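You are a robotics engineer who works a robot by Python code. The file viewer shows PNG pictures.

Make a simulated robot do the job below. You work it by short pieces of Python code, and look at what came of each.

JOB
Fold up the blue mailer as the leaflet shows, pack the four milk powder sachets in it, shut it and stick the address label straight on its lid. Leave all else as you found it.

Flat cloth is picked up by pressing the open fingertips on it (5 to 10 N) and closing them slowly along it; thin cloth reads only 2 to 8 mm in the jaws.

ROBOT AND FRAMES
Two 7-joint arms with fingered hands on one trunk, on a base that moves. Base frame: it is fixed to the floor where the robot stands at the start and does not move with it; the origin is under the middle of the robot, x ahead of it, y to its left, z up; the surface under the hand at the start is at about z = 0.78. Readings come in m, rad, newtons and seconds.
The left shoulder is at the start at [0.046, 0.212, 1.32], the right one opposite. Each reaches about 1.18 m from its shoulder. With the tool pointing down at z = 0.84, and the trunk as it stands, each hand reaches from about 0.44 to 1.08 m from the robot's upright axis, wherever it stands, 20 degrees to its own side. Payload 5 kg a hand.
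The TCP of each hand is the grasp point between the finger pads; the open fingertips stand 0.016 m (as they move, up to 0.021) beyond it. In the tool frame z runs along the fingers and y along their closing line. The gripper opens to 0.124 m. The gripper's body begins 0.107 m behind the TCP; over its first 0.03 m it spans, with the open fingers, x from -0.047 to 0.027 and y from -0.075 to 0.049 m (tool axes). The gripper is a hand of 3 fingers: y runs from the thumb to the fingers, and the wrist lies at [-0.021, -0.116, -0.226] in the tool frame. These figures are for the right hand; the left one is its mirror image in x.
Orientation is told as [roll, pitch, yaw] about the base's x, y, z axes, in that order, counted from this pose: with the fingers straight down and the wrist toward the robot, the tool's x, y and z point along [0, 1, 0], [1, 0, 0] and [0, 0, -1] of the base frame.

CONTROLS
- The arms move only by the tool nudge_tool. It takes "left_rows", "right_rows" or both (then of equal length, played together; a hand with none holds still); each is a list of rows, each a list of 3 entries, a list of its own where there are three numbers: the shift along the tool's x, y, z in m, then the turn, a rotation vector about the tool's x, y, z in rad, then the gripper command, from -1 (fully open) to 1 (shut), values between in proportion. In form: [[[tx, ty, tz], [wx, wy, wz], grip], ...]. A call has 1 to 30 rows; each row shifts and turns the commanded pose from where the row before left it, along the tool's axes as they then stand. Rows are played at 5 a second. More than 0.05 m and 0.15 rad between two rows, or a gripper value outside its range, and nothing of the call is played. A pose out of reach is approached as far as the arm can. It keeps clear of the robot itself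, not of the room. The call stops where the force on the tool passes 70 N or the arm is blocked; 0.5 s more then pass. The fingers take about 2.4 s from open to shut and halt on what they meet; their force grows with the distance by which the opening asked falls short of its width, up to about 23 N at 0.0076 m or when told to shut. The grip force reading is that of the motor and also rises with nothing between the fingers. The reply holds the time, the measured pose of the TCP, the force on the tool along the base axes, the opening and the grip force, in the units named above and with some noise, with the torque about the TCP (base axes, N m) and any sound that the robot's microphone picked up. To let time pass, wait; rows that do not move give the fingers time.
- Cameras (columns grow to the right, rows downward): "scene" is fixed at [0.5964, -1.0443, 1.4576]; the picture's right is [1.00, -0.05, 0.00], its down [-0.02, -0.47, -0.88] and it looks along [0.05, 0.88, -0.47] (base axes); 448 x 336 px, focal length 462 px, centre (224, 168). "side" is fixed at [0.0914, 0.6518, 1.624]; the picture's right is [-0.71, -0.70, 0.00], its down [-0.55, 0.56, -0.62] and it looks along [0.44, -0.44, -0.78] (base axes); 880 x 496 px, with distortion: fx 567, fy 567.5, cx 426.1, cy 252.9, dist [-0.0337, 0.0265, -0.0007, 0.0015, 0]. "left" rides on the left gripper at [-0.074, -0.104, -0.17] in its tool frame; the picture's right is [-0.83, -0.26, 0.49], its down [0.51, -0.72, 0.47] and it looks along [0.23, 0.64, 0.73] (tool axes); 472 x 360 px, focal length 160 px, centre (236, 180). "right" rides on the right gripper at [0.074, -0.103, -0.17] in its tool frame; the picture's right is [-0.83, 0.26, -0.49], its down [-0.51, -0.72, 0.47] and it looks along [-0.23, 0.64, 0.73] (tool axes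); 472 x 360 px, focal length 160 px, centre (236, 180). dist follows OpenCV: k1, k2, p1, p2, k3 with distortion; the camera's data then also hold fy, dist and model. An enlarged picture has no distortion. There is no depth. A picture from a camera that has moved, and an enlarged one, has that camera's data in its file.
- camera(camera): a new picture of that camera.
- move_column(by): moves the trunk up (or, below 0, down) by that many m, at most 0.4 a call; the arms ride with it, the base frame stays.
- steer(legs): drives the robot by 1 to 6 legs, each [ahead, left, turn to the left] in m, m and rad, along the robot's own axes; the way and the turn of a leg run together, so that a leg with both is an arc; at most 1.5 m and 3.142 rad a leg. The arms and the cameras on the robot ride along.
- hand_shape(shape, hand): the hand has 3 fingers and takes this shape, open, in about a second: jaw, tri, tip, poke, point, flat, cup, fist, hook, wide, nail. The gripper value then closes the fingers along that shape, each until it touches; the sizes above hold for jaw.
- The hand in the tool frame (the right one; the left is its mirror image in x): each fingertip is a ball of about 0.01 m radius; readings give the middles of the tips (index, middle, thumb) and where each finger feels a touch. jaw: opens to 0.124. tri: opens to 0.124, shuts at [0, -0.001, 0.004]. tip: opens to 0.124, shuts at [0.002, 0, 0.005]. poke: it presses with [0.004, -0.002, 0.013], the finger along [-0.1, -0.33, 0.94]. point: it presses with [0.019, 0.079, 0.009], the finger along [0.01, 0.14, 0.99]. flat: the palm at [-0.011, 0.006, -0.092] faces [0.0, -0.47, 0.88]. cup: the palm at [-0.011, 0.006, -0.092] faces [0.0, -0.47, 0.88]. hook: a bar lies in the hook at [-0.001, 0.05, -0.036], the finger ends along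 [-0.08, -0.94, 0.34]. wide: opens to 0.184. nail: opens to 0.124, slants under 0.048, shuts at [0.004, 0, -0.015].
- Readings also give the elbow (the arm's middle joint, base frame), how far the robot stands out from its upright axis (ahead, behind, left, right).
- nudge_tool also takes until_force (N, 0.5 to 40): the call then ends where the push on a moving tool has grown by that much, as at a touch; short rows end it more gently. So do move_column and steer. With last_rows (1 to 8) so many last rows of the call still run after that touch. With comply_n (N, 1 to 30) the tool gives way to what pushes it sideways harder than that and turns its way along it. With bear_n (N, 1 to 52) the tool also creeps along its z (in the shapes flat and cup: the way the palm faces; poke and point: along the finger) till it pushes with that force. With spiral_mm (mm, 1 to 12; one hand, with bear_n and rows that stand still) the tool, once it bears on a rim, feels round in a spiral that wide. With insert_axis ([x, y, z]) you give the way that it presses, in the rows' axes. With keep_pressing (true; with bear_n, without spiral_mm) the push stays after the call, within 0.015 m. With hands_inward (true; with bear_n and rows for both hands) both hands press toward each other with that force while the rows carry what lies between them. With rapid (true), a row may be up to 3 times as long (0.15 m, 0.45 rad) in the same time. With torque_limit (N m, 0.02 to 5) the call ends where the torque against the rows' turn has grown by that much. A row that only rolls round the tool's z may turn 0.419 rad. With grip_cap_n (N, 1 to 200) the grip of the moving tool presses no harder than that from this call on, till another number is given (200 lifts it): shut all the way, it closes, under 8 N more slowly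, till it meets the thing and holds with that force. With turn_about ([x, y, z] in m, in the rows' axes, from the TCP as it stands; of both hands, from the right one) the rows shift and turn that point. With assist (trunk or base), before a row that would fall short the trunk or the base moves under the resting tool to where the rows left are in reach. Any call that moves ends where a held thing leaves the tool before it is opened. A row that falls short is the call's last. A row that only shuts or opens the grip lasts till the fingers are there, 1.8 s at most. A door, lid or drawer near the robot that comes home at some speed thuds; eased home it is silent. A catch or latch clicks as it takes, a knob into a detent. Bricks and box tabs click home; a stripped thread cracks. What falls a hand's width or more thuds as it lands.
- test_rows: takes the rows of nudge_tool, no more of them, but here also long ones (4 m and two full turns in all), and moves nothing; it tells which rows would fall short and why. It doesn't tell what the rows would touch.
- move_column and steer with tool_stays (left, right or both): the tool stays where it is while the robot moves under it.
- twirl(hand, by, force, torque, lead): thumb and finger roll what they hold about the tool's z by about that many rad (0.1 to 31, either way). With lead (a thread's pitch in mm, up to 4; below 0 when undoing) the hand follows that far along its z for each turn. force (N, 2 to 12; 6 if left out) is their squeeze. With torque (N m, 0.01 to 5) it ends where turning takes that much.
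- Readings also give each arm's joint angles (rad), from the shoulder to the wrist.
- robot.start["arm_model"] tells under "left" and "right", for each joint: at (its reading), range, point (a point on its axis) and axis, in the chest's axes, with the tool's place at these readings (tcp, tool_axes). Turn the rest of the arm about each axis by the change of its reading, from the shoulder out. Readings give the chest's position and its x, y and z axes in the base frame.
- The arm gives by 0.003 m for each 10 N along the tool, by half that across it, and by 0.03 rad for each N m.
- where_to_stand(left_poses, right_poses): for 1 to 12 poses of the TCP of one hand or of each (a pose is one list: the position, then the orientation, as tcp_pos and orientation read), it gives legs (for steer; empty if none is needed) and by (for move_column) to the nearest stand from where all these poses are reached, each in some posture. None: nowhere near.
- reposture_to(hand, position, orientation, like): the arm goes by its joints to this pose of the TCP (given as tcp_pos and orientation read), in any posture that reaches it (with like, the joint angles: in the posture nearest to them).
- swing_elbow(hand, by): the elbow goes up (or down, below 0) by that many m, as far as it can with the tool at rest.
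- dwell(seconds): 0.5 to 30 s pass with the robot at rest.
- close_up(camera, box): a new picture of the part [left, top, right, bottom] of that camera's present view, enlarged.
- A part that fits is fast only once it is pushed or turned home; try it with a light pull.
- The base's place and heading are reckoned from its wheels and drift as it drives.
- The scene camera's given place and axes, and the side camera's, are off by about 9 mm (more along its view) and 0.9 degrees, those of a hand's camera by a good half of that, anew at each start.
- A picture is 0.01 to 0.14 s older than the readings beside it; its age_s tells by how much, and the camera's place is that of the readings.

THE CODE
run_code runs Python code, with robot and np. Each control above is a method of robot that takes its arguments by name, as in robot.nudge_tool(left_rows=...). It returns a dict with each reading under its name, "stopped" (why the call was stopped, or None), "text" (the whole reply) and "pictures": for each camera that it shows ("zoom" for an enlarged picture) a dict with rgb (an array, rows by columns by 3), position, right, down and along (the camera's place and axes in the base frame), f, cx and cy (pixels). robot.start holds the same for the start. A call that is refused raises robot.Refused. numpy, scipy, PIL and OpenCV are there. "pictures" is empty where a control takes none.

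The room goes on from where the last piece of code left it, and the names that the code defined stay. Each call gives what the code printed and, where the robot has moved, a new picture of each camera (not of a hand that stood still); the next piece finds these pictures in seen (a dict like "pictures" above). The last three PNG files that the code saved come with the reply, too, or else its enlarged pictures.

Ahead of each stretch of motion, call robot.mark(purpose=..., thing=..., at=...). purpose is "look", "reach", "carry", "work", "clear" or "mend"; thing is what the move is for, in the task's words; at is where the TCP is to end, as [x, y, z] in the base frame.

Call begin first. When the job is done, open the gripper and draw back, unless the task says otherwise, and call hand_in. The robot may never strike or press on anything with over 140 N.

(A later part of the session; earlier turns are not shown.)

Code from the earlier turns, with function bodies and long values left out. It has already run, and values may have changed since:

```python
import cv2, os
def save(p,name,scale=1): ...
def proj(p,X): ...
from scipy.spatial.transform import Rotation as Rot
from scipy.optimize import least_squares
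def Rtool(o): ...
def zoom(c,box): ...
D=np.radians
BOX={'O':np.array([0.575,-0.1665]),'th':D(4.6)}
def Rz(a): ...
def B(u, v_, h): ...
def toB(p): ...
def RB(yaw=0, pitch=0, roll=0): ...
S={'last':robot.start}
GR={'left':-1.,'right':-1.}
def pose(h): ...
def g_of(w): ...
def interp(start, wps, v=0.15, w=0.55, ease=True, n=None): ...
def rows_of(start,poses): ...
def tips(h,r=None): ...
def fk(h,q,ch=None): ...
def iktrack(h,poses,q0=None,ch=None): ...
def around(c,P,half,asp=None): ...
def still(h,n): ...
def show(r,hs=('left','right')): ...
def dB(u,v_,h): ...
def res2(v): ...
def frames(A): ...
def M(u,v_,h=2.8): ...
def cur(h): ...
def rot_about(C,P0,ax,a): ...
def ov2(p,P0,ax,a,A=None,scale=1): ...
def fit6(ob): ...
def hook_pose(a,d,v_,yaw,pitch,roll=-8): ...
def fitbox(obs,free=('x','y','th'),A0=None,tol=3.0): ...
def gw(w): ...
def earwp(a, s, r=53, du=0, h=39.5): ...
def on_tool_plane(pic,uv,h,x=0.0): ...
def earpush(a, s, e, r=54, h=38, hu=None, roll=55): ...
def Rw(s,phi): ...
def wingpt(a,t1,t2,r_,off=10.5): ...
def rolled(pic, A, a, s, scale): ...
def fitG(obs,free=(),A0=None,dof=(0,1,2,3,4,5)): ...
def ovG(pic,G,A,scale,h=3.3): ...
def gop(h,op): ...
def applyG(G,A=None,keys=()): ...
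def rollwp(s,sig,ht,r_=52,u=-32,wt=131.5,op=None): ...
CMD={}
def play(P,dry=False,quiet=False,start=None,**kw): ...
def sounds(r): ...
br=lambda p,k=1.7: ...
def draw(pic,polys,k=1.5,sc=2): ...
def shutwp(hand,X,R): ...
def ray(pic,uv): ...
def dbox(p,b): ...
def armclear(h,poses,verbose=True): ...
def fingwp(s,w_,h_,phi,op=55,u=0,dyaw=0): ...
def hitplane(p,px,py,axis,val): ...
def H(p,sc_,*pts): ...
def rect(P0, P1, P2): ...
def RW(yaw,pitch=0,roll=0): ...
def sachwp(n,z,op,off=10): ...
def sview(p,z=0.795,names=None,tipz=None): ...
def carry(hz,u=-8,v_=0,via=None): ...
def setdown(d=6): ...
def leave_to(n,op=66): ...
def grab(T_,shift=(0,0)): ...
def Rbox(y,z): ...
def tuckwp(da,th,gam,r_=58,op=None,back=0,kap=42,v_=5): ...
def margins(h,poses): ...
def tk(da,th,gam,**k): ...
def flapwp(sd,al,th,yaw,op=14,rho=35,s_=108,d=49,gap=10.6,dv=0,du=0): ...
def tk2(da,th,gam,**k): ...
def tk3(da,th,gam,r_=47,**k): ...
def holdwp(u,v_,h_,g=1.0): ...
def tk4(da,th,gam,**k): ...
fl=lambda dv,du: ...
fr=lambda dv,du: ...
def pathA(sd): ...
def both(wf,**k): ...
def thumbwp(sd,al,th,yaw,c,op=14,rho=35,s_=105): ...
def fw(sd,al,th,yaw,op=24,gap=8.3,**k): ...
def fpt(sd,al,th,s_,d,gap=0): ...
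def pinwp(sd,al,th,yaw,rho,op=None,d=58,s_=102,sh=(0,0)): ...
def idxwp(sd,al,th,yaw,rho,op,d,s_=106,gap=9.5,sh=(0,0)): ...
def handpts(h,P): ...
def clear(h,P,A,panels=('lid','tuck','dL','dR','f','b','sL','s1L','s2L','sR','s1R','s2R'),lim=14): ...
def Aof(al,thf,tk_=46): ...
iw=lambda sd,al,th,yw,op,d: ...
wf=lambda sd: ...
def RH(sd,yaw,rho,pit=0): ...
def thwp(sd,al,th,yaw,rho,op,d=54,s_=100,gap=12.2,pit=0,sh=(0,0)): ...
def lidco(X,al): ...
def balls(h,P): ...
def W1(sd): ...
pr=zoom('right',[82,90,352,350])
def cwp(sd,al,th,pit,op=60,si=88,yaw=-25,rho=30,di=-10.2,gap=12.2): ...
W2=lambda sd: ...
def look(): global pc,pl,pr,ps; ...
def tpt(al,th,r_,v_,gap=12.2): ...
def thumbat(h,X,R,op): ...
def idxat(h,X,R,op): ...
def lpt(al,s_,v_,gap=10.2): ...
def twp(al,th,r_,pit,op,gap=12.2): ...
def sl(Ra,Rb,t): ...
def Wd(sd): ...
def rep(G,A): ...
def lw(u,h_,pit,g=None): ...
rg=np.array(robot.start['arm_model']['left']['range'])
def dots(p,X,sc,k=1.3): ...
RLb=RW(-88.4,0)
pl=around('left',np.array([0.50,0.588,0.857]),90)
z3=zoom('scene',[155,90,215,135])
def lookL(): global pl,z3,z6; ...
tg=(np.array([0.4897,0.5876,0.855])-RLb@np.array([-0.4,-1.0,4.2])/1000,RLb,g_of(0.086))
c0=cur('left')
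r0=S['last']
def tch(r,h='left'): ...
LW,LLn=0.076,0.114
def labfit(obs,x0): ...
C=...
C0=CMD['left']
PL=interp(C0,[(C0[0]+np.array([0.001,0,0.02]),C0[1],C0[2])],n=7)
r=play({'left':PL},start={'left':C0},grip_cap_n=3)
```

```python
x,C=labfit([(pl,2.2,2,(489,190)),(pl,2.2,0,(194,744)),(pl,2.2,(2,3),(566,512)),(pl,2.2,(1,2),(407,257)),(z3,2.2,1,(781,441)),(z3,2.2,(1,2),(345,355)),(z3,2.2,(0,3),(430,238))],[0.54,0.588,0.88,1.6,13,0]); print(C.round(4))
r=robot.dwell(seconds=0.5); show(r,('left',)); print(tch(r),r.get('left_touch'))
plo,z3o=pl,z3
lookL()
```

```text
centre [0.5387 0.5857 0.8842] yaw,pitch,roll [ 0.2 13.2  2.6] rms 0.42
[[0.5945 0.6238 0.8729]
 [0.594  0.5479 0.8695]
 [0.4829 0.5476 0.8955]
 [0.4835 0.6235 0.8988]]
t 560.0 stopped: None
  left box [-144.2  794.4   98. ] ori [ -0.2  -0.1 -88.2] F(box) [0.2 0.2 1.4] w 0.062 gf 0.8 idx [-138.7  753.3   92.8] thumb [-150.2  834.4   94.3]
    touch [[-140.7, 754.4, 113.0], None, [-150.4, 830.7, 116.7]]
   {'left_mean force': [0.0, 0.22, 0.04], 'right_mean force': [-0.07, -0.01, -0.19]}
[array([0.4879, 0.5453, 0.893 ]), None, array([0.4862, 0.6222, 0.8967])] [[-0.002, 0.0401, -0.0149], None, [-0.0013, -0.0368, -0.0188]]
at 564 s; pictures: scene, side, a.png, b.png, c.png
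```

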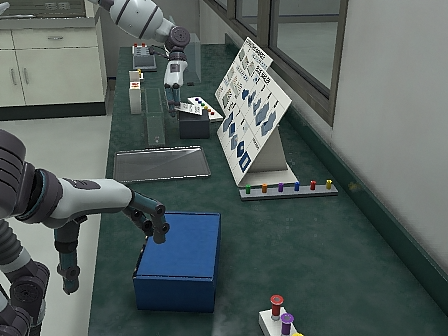

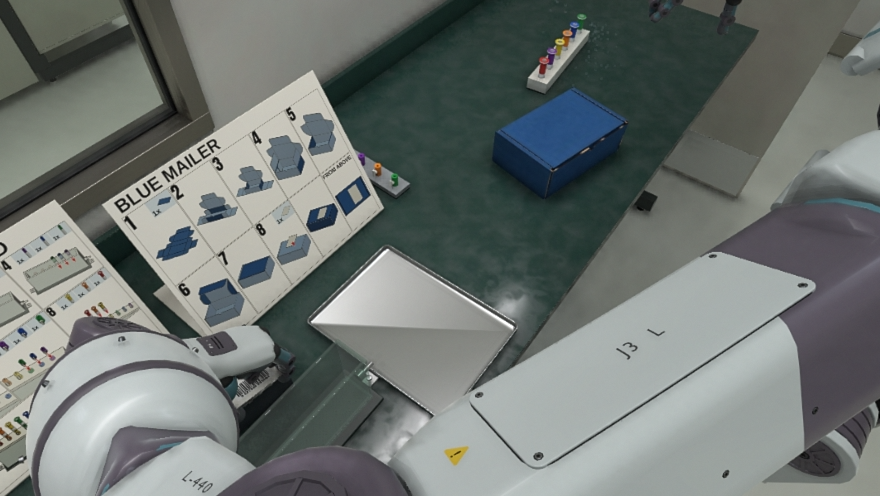

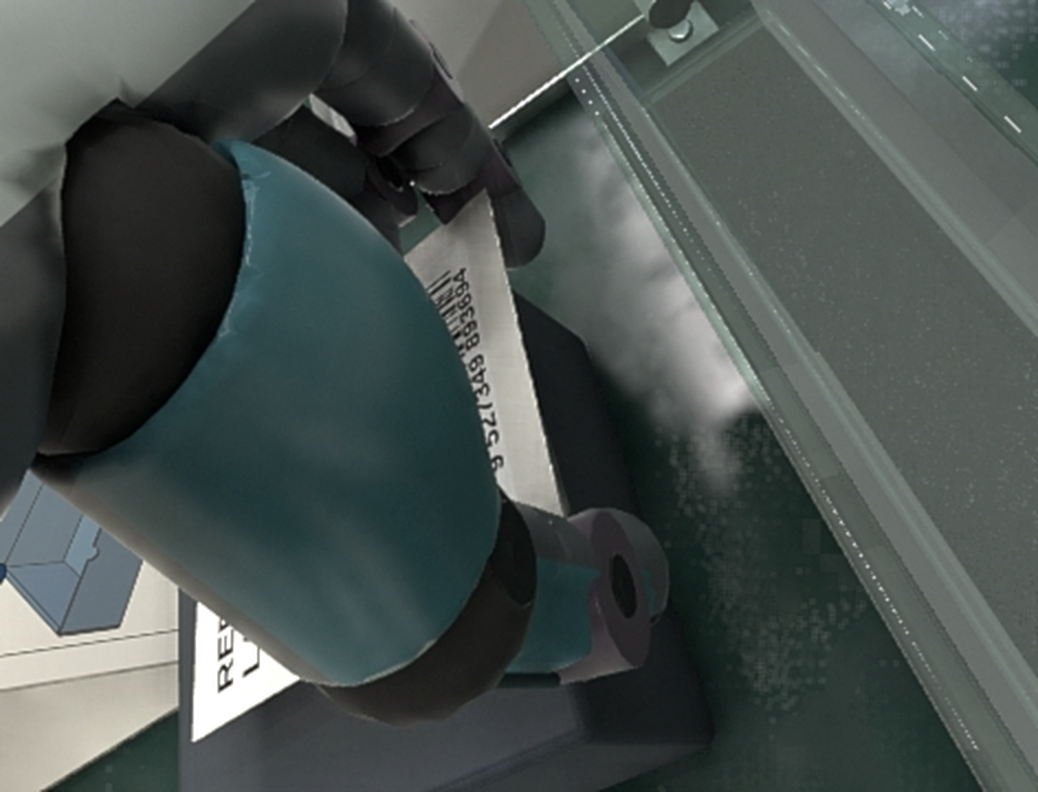

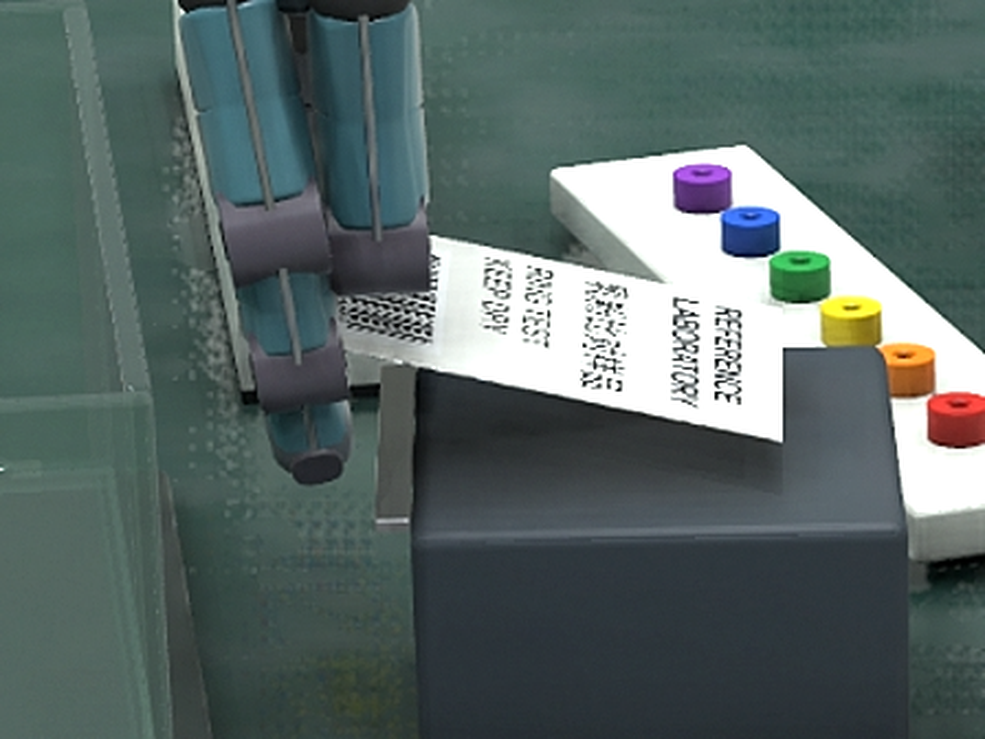

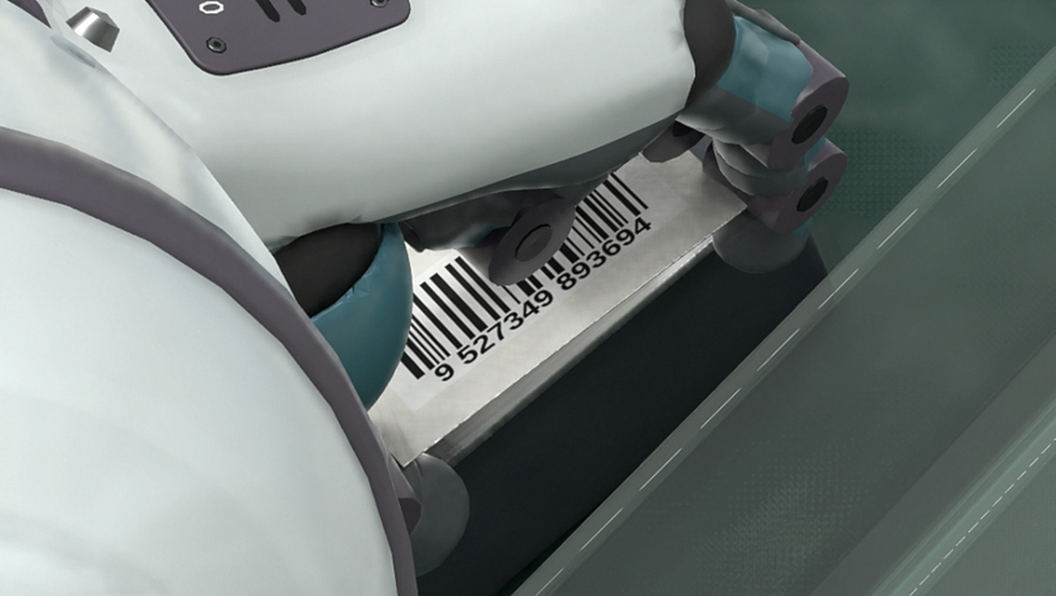

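```python
pT,RT=CMD['left'][:2]; pM,RM=pose('left')
LabT=(C-pM)@RM   # label corners in the tool frame
print((LabT*1000).round(1))
ps=around('side',B(0,0,60),95); pc=zoom('scene',[115,200,245,320])
save(br(ps,1.3),'a.png',1.5); save(br(pc,1.3),'b.png',2.5)
def hand_for(far_mid,yaw,pitch,roll=0):
    # hand pose that gives the label this far-edge middle (box mm) and these angles (box frame)
    ex=LabT[:2].mean(0)-LabT[2:].mean(0); ex/=np.linalg.norm(ex); ey=LabT[[0,3]].mean(0)-LabT[[1,2]].mean(0); ey-=ex*(ex@ey); ey/=np.linalg.norm(ey)
    Lt=np.column_stack([ex,ey,np.cross(ex,ey)]); R=Rz(BOX['th'])@Rot.from_euler('ZYX',D([yaw,pitch,roll])).as_matrix()@Lt.T
    return (B(*far_mid)-R@LabT[:2].mean(0),R,CMD['left'][2])
hv=hand_for((56.5,-18,112),0,15,1.5); print(toB(hv[0]).round(1))
C0=CMD['left']
Wc=[(C0[0]+[0.008,-0.012,0.05],C0[1],C0[2]),(np.array([0.503,0.48,0.962]),sl(C0[1],hv[1],0.1),C0[2]),(np.array([0.50,0.15,0.962]),sl(C0[1],hv[1],0.5),C0[2]),(hv[0]+[0.003,0.075,0.035],sl(C0[1],hv[1],0.95),C0[2]),hv]
dense=interp(C0,Wc,0.2,5,ease=False,n=600)
sp=np.r_[np.sin(np.linspace(0,np.pi/2,9)[1:])**1.6,np.ones(14),np.sin(np.linspace(np.pi/2,0,9)[:-1])**1.6]; sp=np.cumsum(sp)/sp.sum()
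PL=[dense[max(0,int(round(s_*600))-1)] for s_ in sp]
print(len(PL),np.round([np.linalg.norm(x_[0])*1000 for x_ in rows_of(C0,PL)]))
for (q,e),w in list(zip(iktrack('left',PL),PL))[1::2]: print(w[0].round(3),np.round(q,2),np.minimum(q-rg[:,0],rg[:,1]-q).min().round(2),fk('left',q)[2][3].round(2))
armclear('left',PL)
print(robot.test_rows(left_rows=rows_of(C0,PL))['text'][:300])
```

```text
[[107.1 -35.1   4.7]
 [104.2  40.7   8.3]
 [ -6.9  37.7 -17.4]
 [ -4.  -38.2 -20.9]]
[-48.9 -18.5 122.2]
30 [ 3.  9. 17. 20. 21. 34. 40. 37. 36. 36. 38. 37. 37. 38. 37. 37. 38. 37.
 37. 39. 37. 37. 38. 34. 31. 27. 22. 15.  7.  3.]
[0.493 0.586 0.891] [ 1.65  1.39 -2.01  1.43  2.36 -1.12 -1.88] 0.5 [0.13 0.68 1.34]
[0.499 0.576 0.926] [ 1.7   1.42 -1.99  1.48  2.32 -1.16 -1.8 ] 0.54 [0.12 0.68 1.35]
[0.502 0.53  0.954] [ 1.75  1.43 -1.98  1.6   2.27 -1.14 -1.68] 0.59 [0.12 0.68 1.35]
[0.503 0.454 0.962] [ 1.77  1.4  -1.98  1.74  2.21 -1.05 -1.52] 0.59 [0.13 0.68 1.35]
[0.502 0.382 0.962] [ 1.77  1.35 -1.99  1.85  2.16 -0.96 -1.39] 0.58 [0.15 0.67 1.36]
[0.501 0.307 0.962] [ 1.77  1.27 -2.    1.94  2.09 -0.87 -1.24] 0.57 [0.19 0.66 1.36]
[0.5   0.232 0.962] [ 1.77  1.16 -2.01  2.    2.02 -0.77 -1.07] 0.52 [0.24 0.64 1.36]
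[0.5   0.159 0.962] [ 1.78  1.03 -2.03  2.03  1.94 -0.69 -0.9 ] 0.48 [0.29 0.61 1.36]
[0.5   0.084 0.961] [ 1.79  0.89 -2.04  2.03  1.87 -0.62 -0.73] 0.48 [0.34 0.56 1.36]
[0.5   0.009 0.957] [ 1.79  0.72 -2.05  2.01  1.79 -0.55 -0.57] 0.51 [0.4  0.5  1.37]
[ 0.501 -0.065  0.95 ] [ 1.79  0.56 -2.05  1.95  1.74 -0.51 -0.43] 0.51 [0.44 0.44 1.37]
[ 0.501 -0.136  0.941] [ 1.77  0.41 -2.04  1.87  1.7  -0.48 -0.33] 0.52 [0.47 0.37 1.36]
[ 0.5   -0.191  0.926] [ 1.74  0.29 -2.04  1.79  1.68 -0.46 -0.27] 0.53 [0.48 0.32 1.35]
[ 0.498 -0.224  0.907] [ 1.71  0.22 -2.04  1.72  1.66 -0.45 -0.25] 0.52 [0.49 0.28 1.33]
[ 0.498 -0.233  0.902] [ 1.7   0.2  -2.04  1.7   1.66 -0.45 -0.25] 0.52 [0.49 0.28 1.33]
{'trough': 94, 'disp': 133, 'tray': 285} elbow [0.49 0.28 1.33] wrist [ 0.54 -0.12  1.12] q [ 1.7   0.2  -2.04  1.7   1.66 -0.45 -0.25] err 0.0001
every row is in reach
left fingertips at the last pose, as now bent (base frame): [[0.493, -0.276, 0.897], [0.512, -0.23, 0.959], [0.499, -0.194, 0.897]]
at 570 s; pictures: scene, side, a.png, b.png
```

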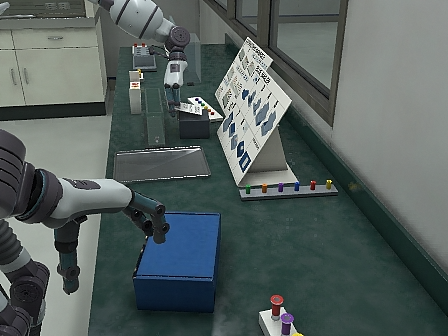

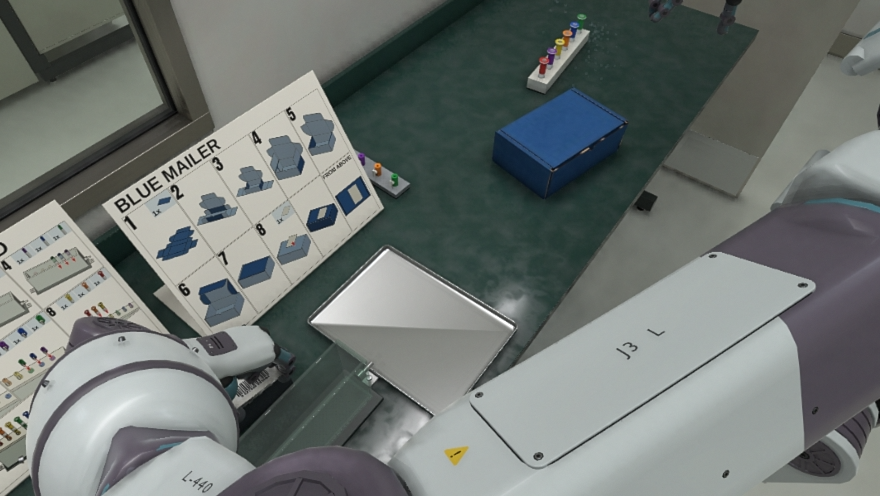

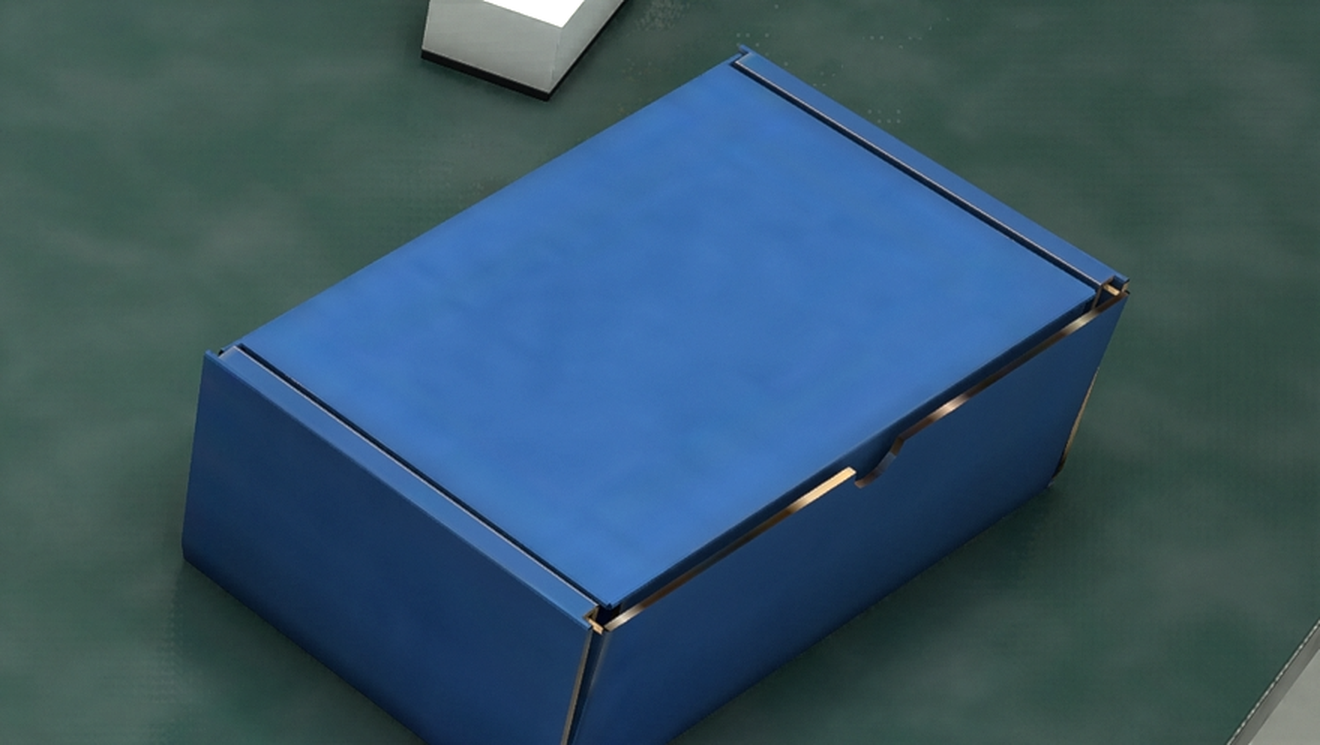

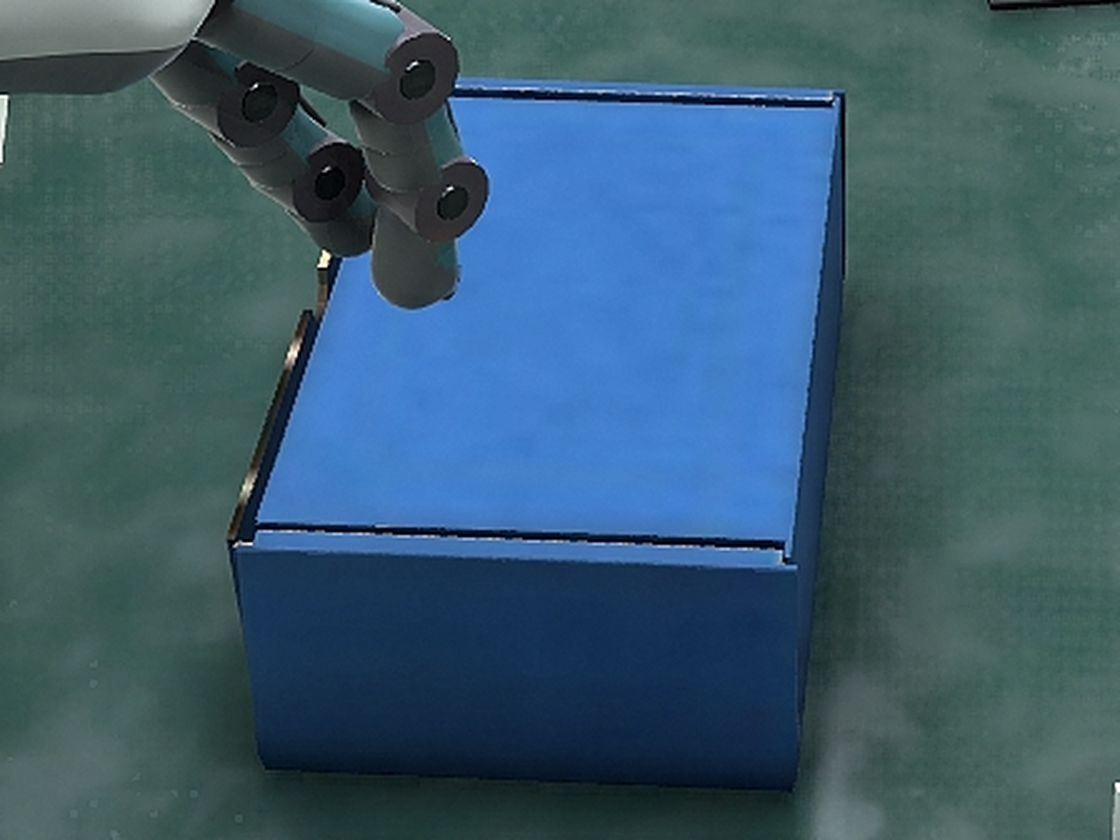

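```python
r=play({'left':PL},start={'left':C0})
print(tch(r),r.get('left_touch'),r['left_fingertips'],np.round(r['left_joint angles'],2))
def lookB():
    global pl,pc,pr,ps
    pl=around('left',B(0,-10,90),125); pc=zoom('scene',[120,195,240,285]); pr=around('right',B(0,-10,90),45); ps=around('side',B(0,0,80),85)
    save(br(pl,1.15),'a.png',2.4); save(br(pc,1.15),'b.png',2.5); save(br(pr,1.2),'c.png',2.2)
lookB()
```

```text
t 577.9 stopped: None
  left box [-50.6 -18.6 121.4] ori [ -2.1  -1.  -94.2] F(box) [-0.8  0.8 -0.6] w 0.062 gf 0.3 idx [-49.5 -60.1 116.9] thumb [-52.5  21.8 117.1]
    touch [[-49.4, -57.5, 137.6], None, [-51.0, 19.1, 139.8]]
[array([ 0.4933, -0.2717,  0.9176]), None, array([ 0.4997, -0.1954,  0.9198])] [[-0.0006, 0.0392, -0.0155], None, [0.0001, -0.0373, -0.0191]] [[-0.0001, 0.0414, 0.0053], [0.013, -0.0043, -0.0579], [-0.0005, -0.0405, 0.0036]] [ 1.71  0.19 -2.06  1.71  1.66 -0.44 -0.23]
at 582 s; pictures: scene, left, side, a.png, b.png, c.png
```

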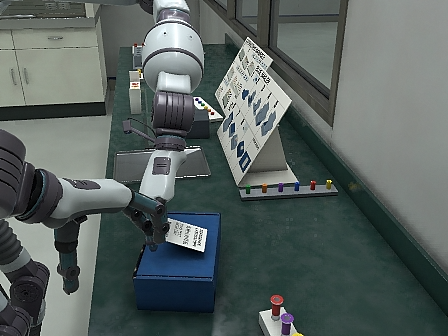

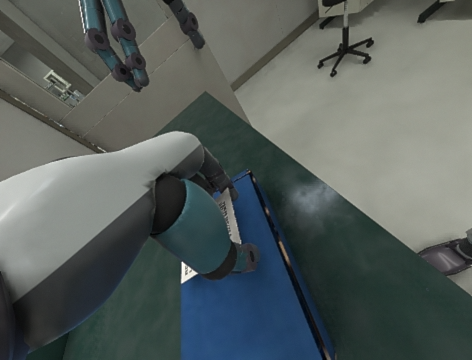

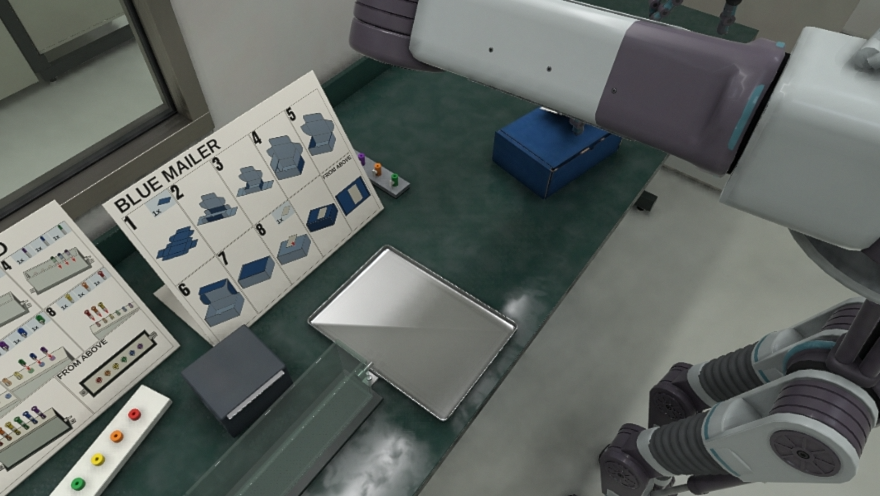

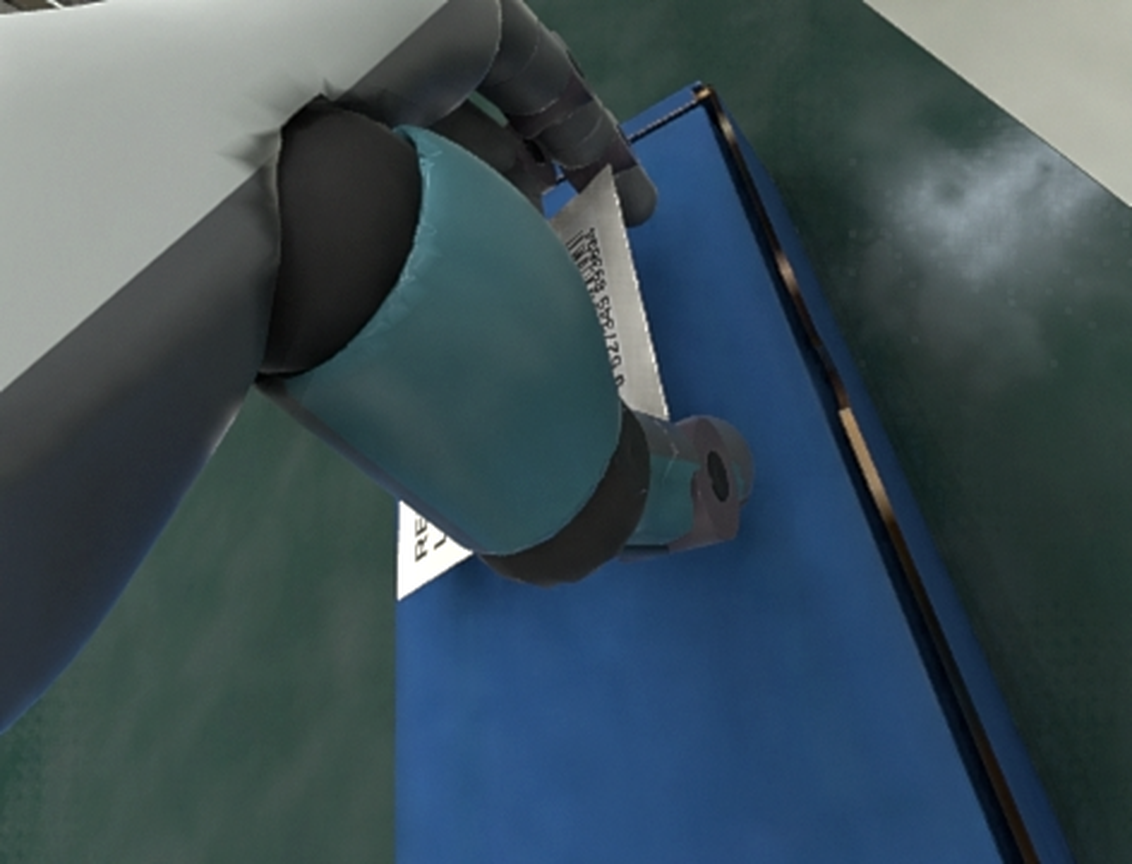

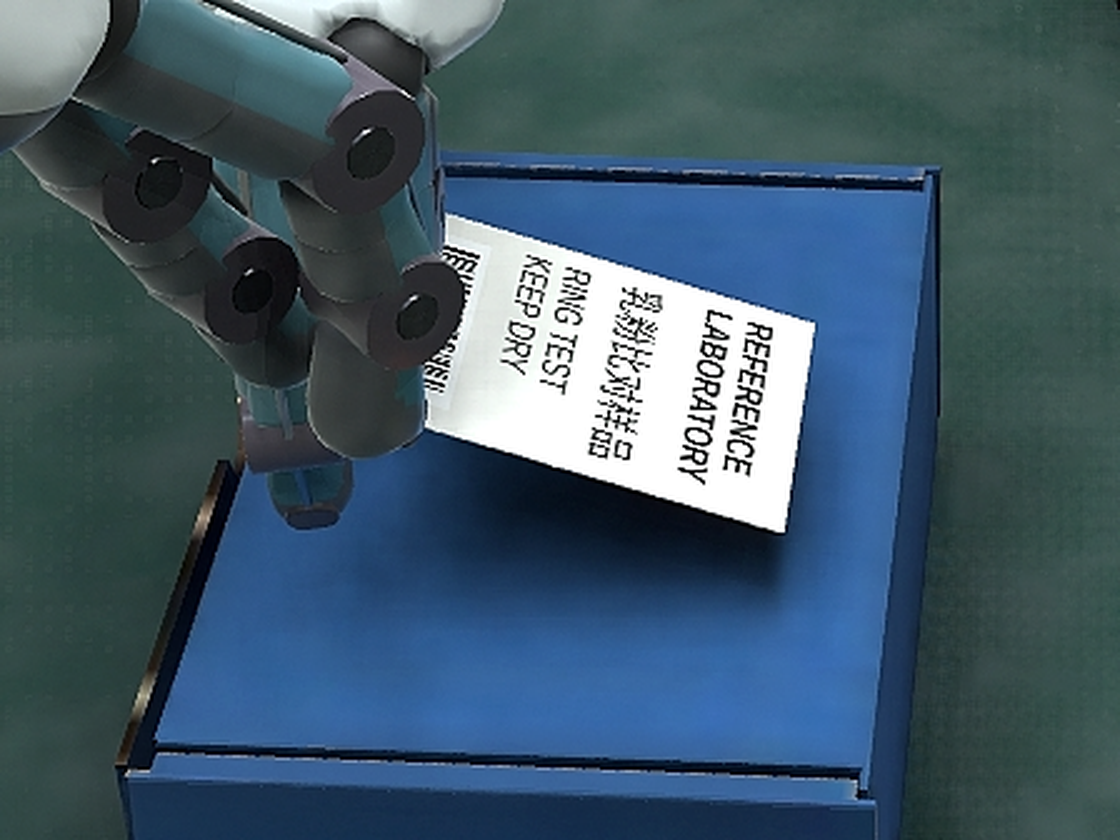

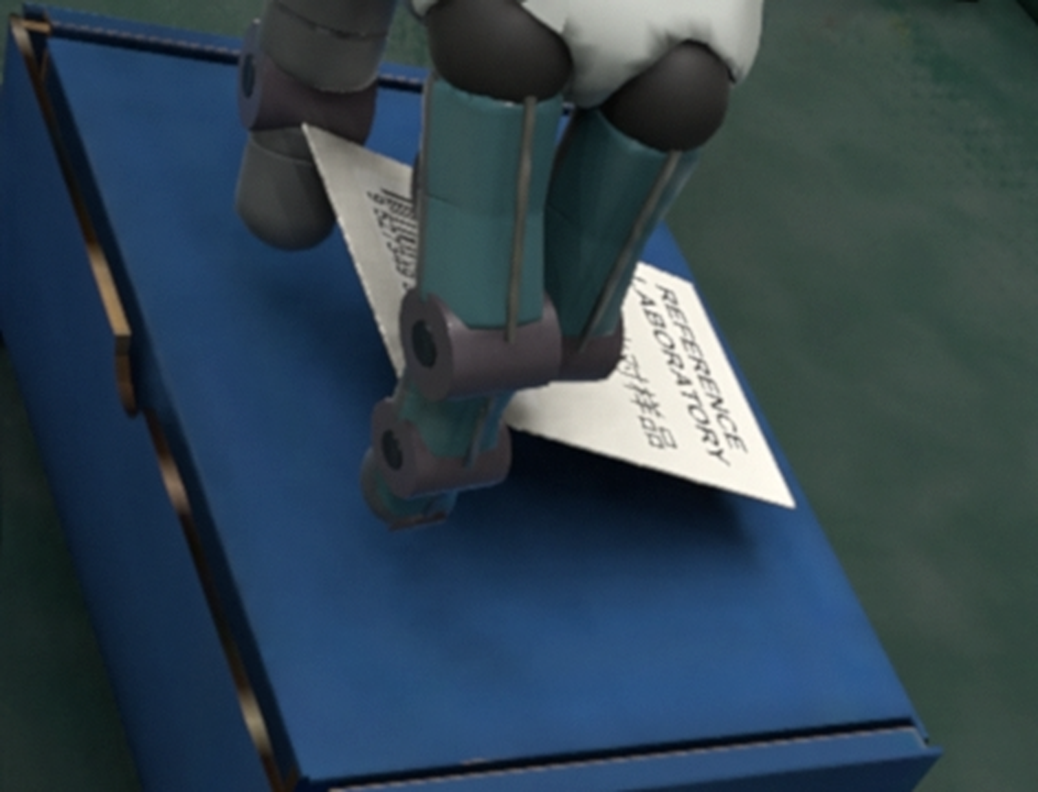

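```python
x,C=labfit([(pl,2.4,2,(610,166)),(pl,2.4,0,(398,600)),(pl,2.4,(2,3),(669,418)),(pl,2.4,(1,2),(549,219)),(pl,2.4,(0,3),(472,553)),(pl,2.4,(0,1),(400,502)),
 (pc,2.5,0,(815,323)),(pc,2.5,1,(785,533)),(pc,2.5,(0,3),(447,213)),(pc,2.5,(1,2),(427,428)),(pr,2.2,3,(303,124)),(pr,2.2,0,(691,284)),(pr,2.2,1,(795,507))],[0.548,-0.24,0.905,-6,15,0])
print(np.array([toB(c) for c in C]).round(1))
LW,LLn=0.2195,0.1505
xl,CL=labfit([(pc,2.5,0,(929,193)),(pc,2.5,1,(869,768)),(pc,2.5,2,(157,745)),(pc,2.5,(0,3),(447,178)),(pc,2.5,(2,3),(235,490)),(pr,2.2,3,(48,38)),(pr,2.2,2,(305,780)),(pr,2.2,1,(913,718)),(pr,2.2,(0,1),(666,226)),(pl,2.4,2,(702,104)),(pl,2.4,(2,3),(1001,860)),(pl,2.4,(0,1),(396,860)),(pl,2.4,(0,1),(397,620))],[0.548,-0.22,0.865,-6,-1,0])
LW,LLn=0.076,0.114
print(np.array([toB(c) for c in CL]).round(1),np.degrees(BOX['th']))
```

```text
centre [ 0.5457 -0.2376  0.9009] yaw,pitch,roll [-5.3 17.9  1.9] rms 0.27
[[ 53.3  20.6 104.6]
 [ 53.6 -55.3 102.2]
 [-54.9 -56.8 137.2]
 [-55.2  19.2 139.6]]
centre [ 0.5476 -0.219   0.8625] yaw,pitch,roll [-5.4 -0.1  0.4] rms 0.36
[[  73.2  111.2   83.3]
 [  75.5 -108.3   82. ]
 [ -75.  -109.8   81.7]
 [ -77.3  109.6   83.1]] -6.03736082650897
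at 582 s; pictures: none, as the robot has not moved
```

```python
C0=CMD['left']; w=(C0[0]+dB(2.5,0,-19.8),Rz(D(-0.1))@C0[1],C0[2])
P1=interp(C0,[w],n=7); P2=[(w[0],w[1],g_of(o/1000)) for o in(68,72,76,80,85,90)]
robot.mark(purpose='carry',thing='address label',at=w[0].tolist())
r=play({'left':P1+[w]+P2},start={'left':C0})
lookB()
```

```text
t 587.1 stopped: None
  left box [-48.6 -20.3 100. ] ori [ -2.1  -1.1 -94.1] F(box) [ 0.5  0.1 -0.6] w 0.0929 gf 0.0 idx [-46.6 -74.2  96. ] thumb [-50.9  35.7  94.6]
   {'left_mean force': [-0.04, -0.09, 0.06], 'right_mean force': [0.2, 0.0, -0.06]}
at 591 s; pictures: scene, left, side, a.png, b.png, c.png
```

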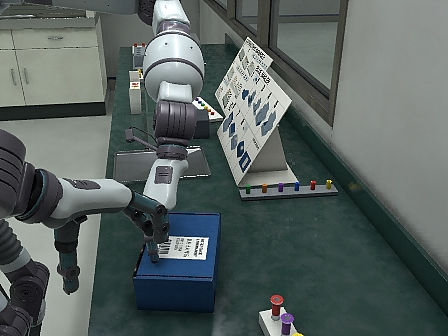

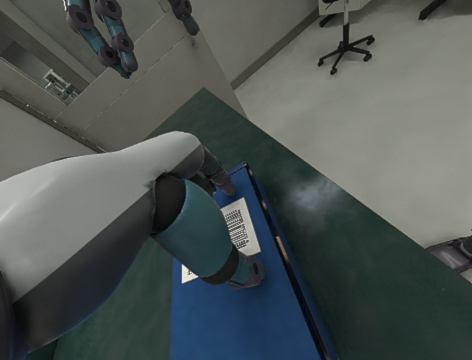

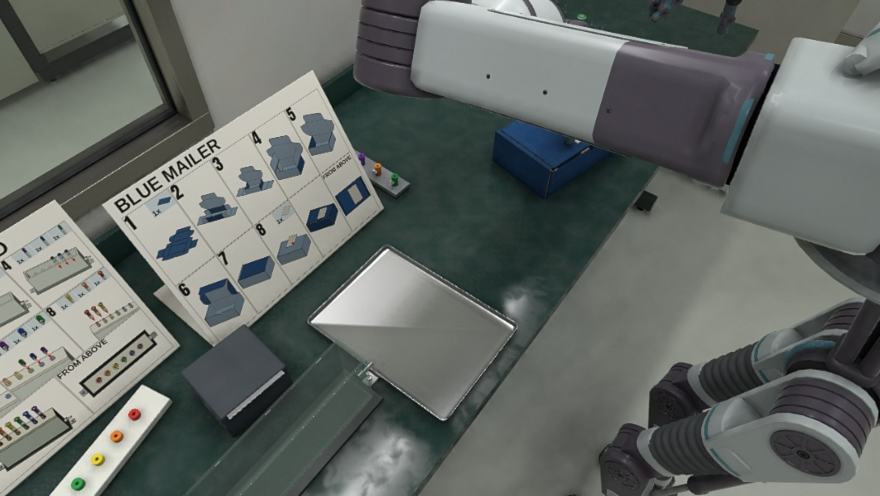

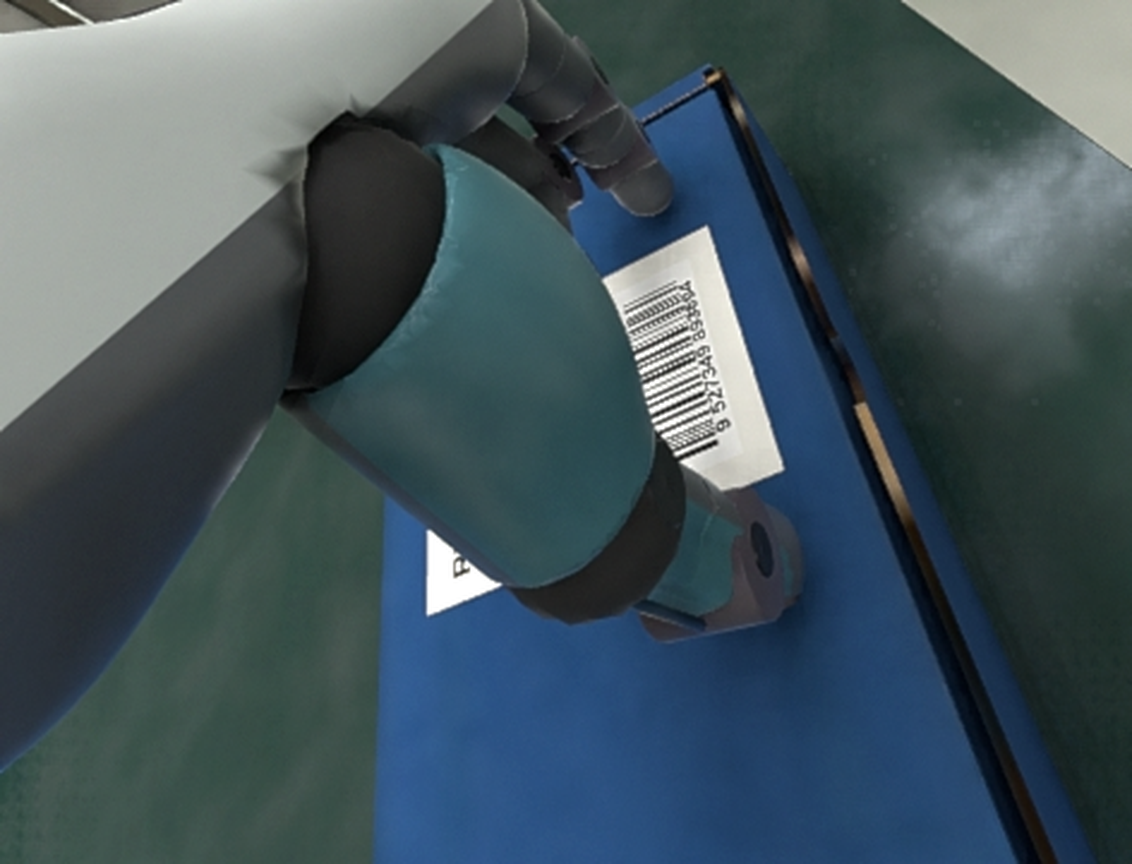

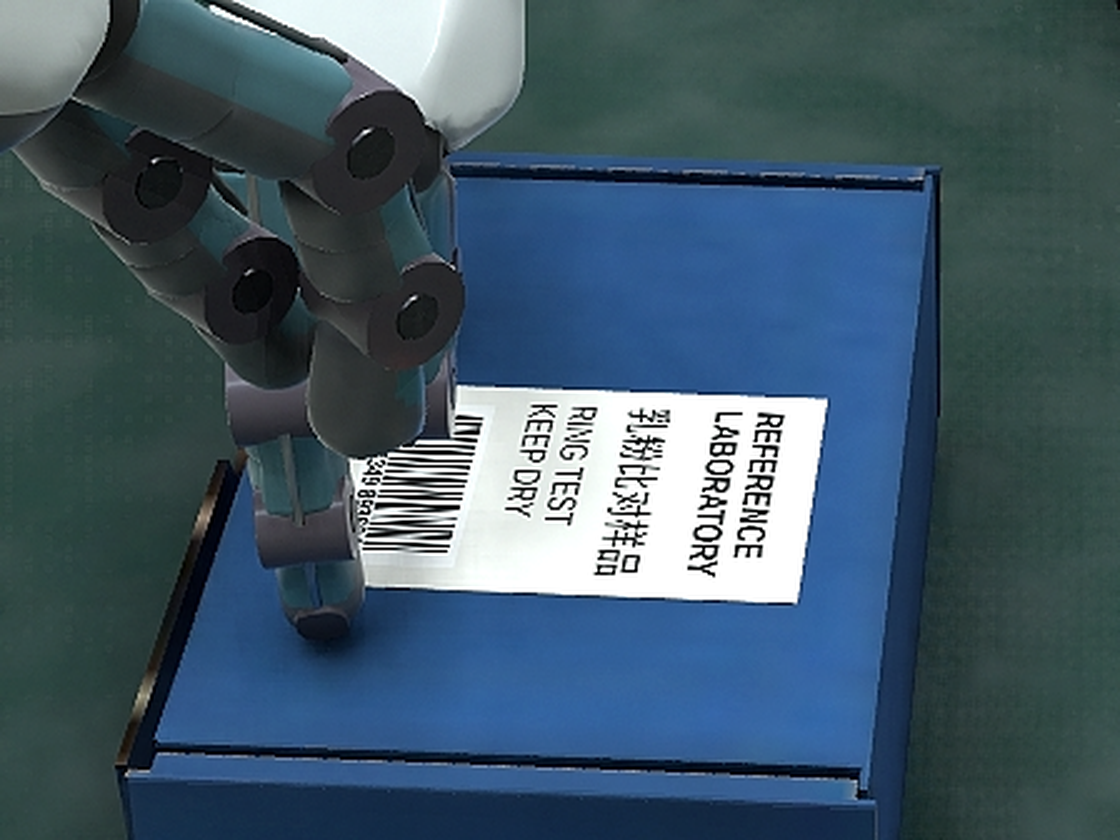

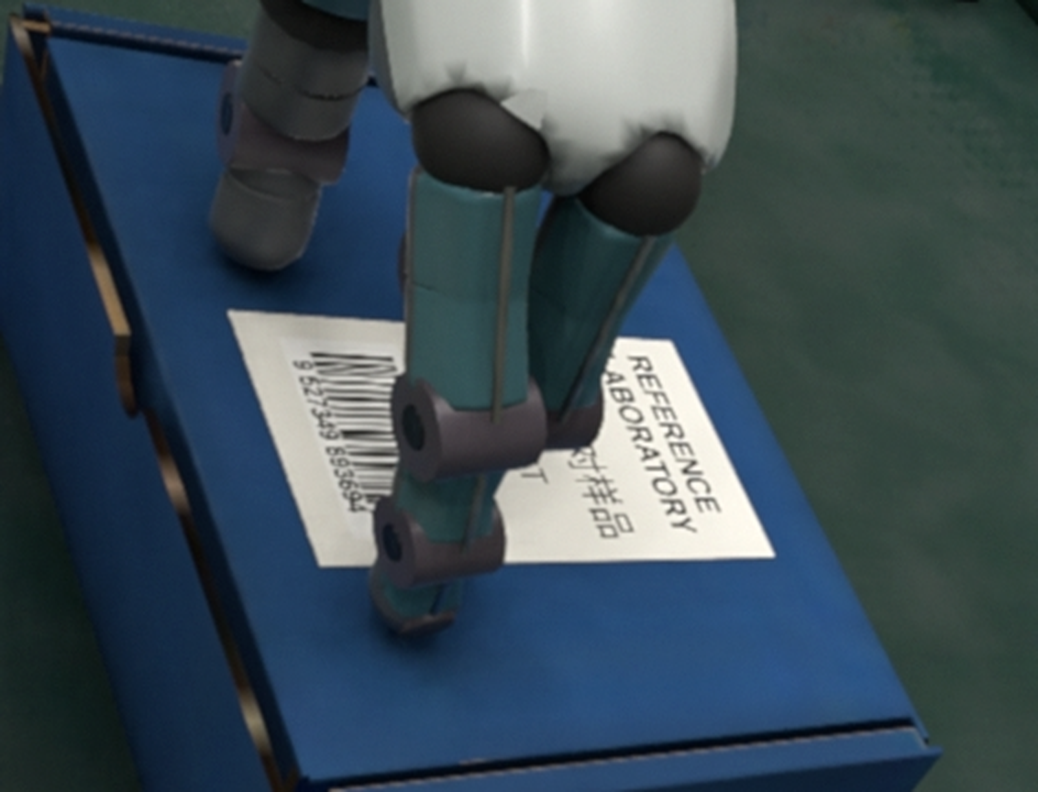

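```python
def labrel(lid,lab):
    Hm=cv2.getPerspectiveTransform(np.float32(lid),np.float32([(-75,109.75),(-75,-109.75),(75,-109.75),(75,109.75)]))
    q=cv2.perspectiveTransform(np.float32([lab]),Hm)[0]; e=q[2]+q[3]-q[0]-q[1]; f=q[0]+q[3]-q[1]-q[2]
    print(q.round(1).tolist(),'centre',q.mean(0).round(1),'yaw',np.degrees(np.arctan2(e[1],e[0])).round(2),np.degrees(np.arctan2(-f[0],f[1])).round(2))
x,C=labfit([(pl,2.4,2,(707,226)),(pl,2.4,3,(785,469)),(pl,2.4,0,(427,616)),(pc,2.5,0,(828,399)),(pc,2.5,1,(797,604)),(pc,2.5,(0,3),(457,386)),(pc,2.5,(1,2),(366,586)),(pr,2.2,3,(227,310)),(pr,2.2,0,(670,341)),(pr,2.2,1,(775,556)),(pr,2.2,2,(319,566))],[0.548,-0.24,0.865,-6,0,0])
print(np.array([toB(c) for c in C]).round(1))
Rp=RB(-89.4,0,0); C0=CMD['left']; gp=g_of(0.020)
W=[(C0[0]+dB(1,1,14),sl(C0[1],Rp,0.5),g_of(0.07)),(B(-44,-18.5,113),Rp,g_of(0.028)),(B(-44,-18.5,104),Rp,gp)]
PL=interp(C0,W,n=9,ease=False)
robot.mark(purpose='work',thing='address label',at=B(-44,-18.5,99).tolist())
r=play({'left':PL},start={'left':C0},grip_cap_n=15)
print(r['left_fingertips'])
r=robot.nudge_tool(left_rows=still('left',9),bear_n=12); CMD['left']=None; show(r,('left',)); print(r['left_fingertips'])
lookB()
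```

```text
centre [ 0.5457 -0.2376  0.8634] yaw,pitch,roll [-5.9 -0.2  0.4] rms 0.54
[[ 56.1  20.1  83.9]
 [ 56.3 -55.9  83.4]
 [-57.7 -56.2  83. ]
 [-57.9  19.8  83.5]]
t 594.8 stopped: None
  left box [-44.3 -19.3 102.3] ori [ -0.2  -0.1 -95.5] F(box) [ 0.6  0.5 -0.1] w 0.0222 gf 0.0 idx [-45.5 -40.1  96.1] thumb [-45.    3.6  99.4]
[[-0.0014, 0.0207, 0.0062], [0.0137, -0.0039, -0.0571], [-0.0005, -0.0229, 0.0029]]
t 597.4 stopped: None
  left box [-45.3 -18.2  94.5] ori [ -0.3   0.  -95.5] F(box) [-0.8  2.9  6.6] w 0.0173 gf 0.0 idx [-49.1 -27.2  93.1] thumb [-46.7  -7.2  92.5]
    touch [[-52.6, -28.5, 80.5], None, [-51.7, -3.8, 80.0]]
   {'left_mean force': [0.17, 1.04, 9.21], 'right_mean force': [0.0, 0.04, -0.06]}
[[-0.0039, 0.0089, 0.0014], [0.0133, -0.0054, -0.0616], [-0.0013, -0.011, 0.002]]
at 602 s; pictures: scene, left, side, a.png, b.png, c.png
```

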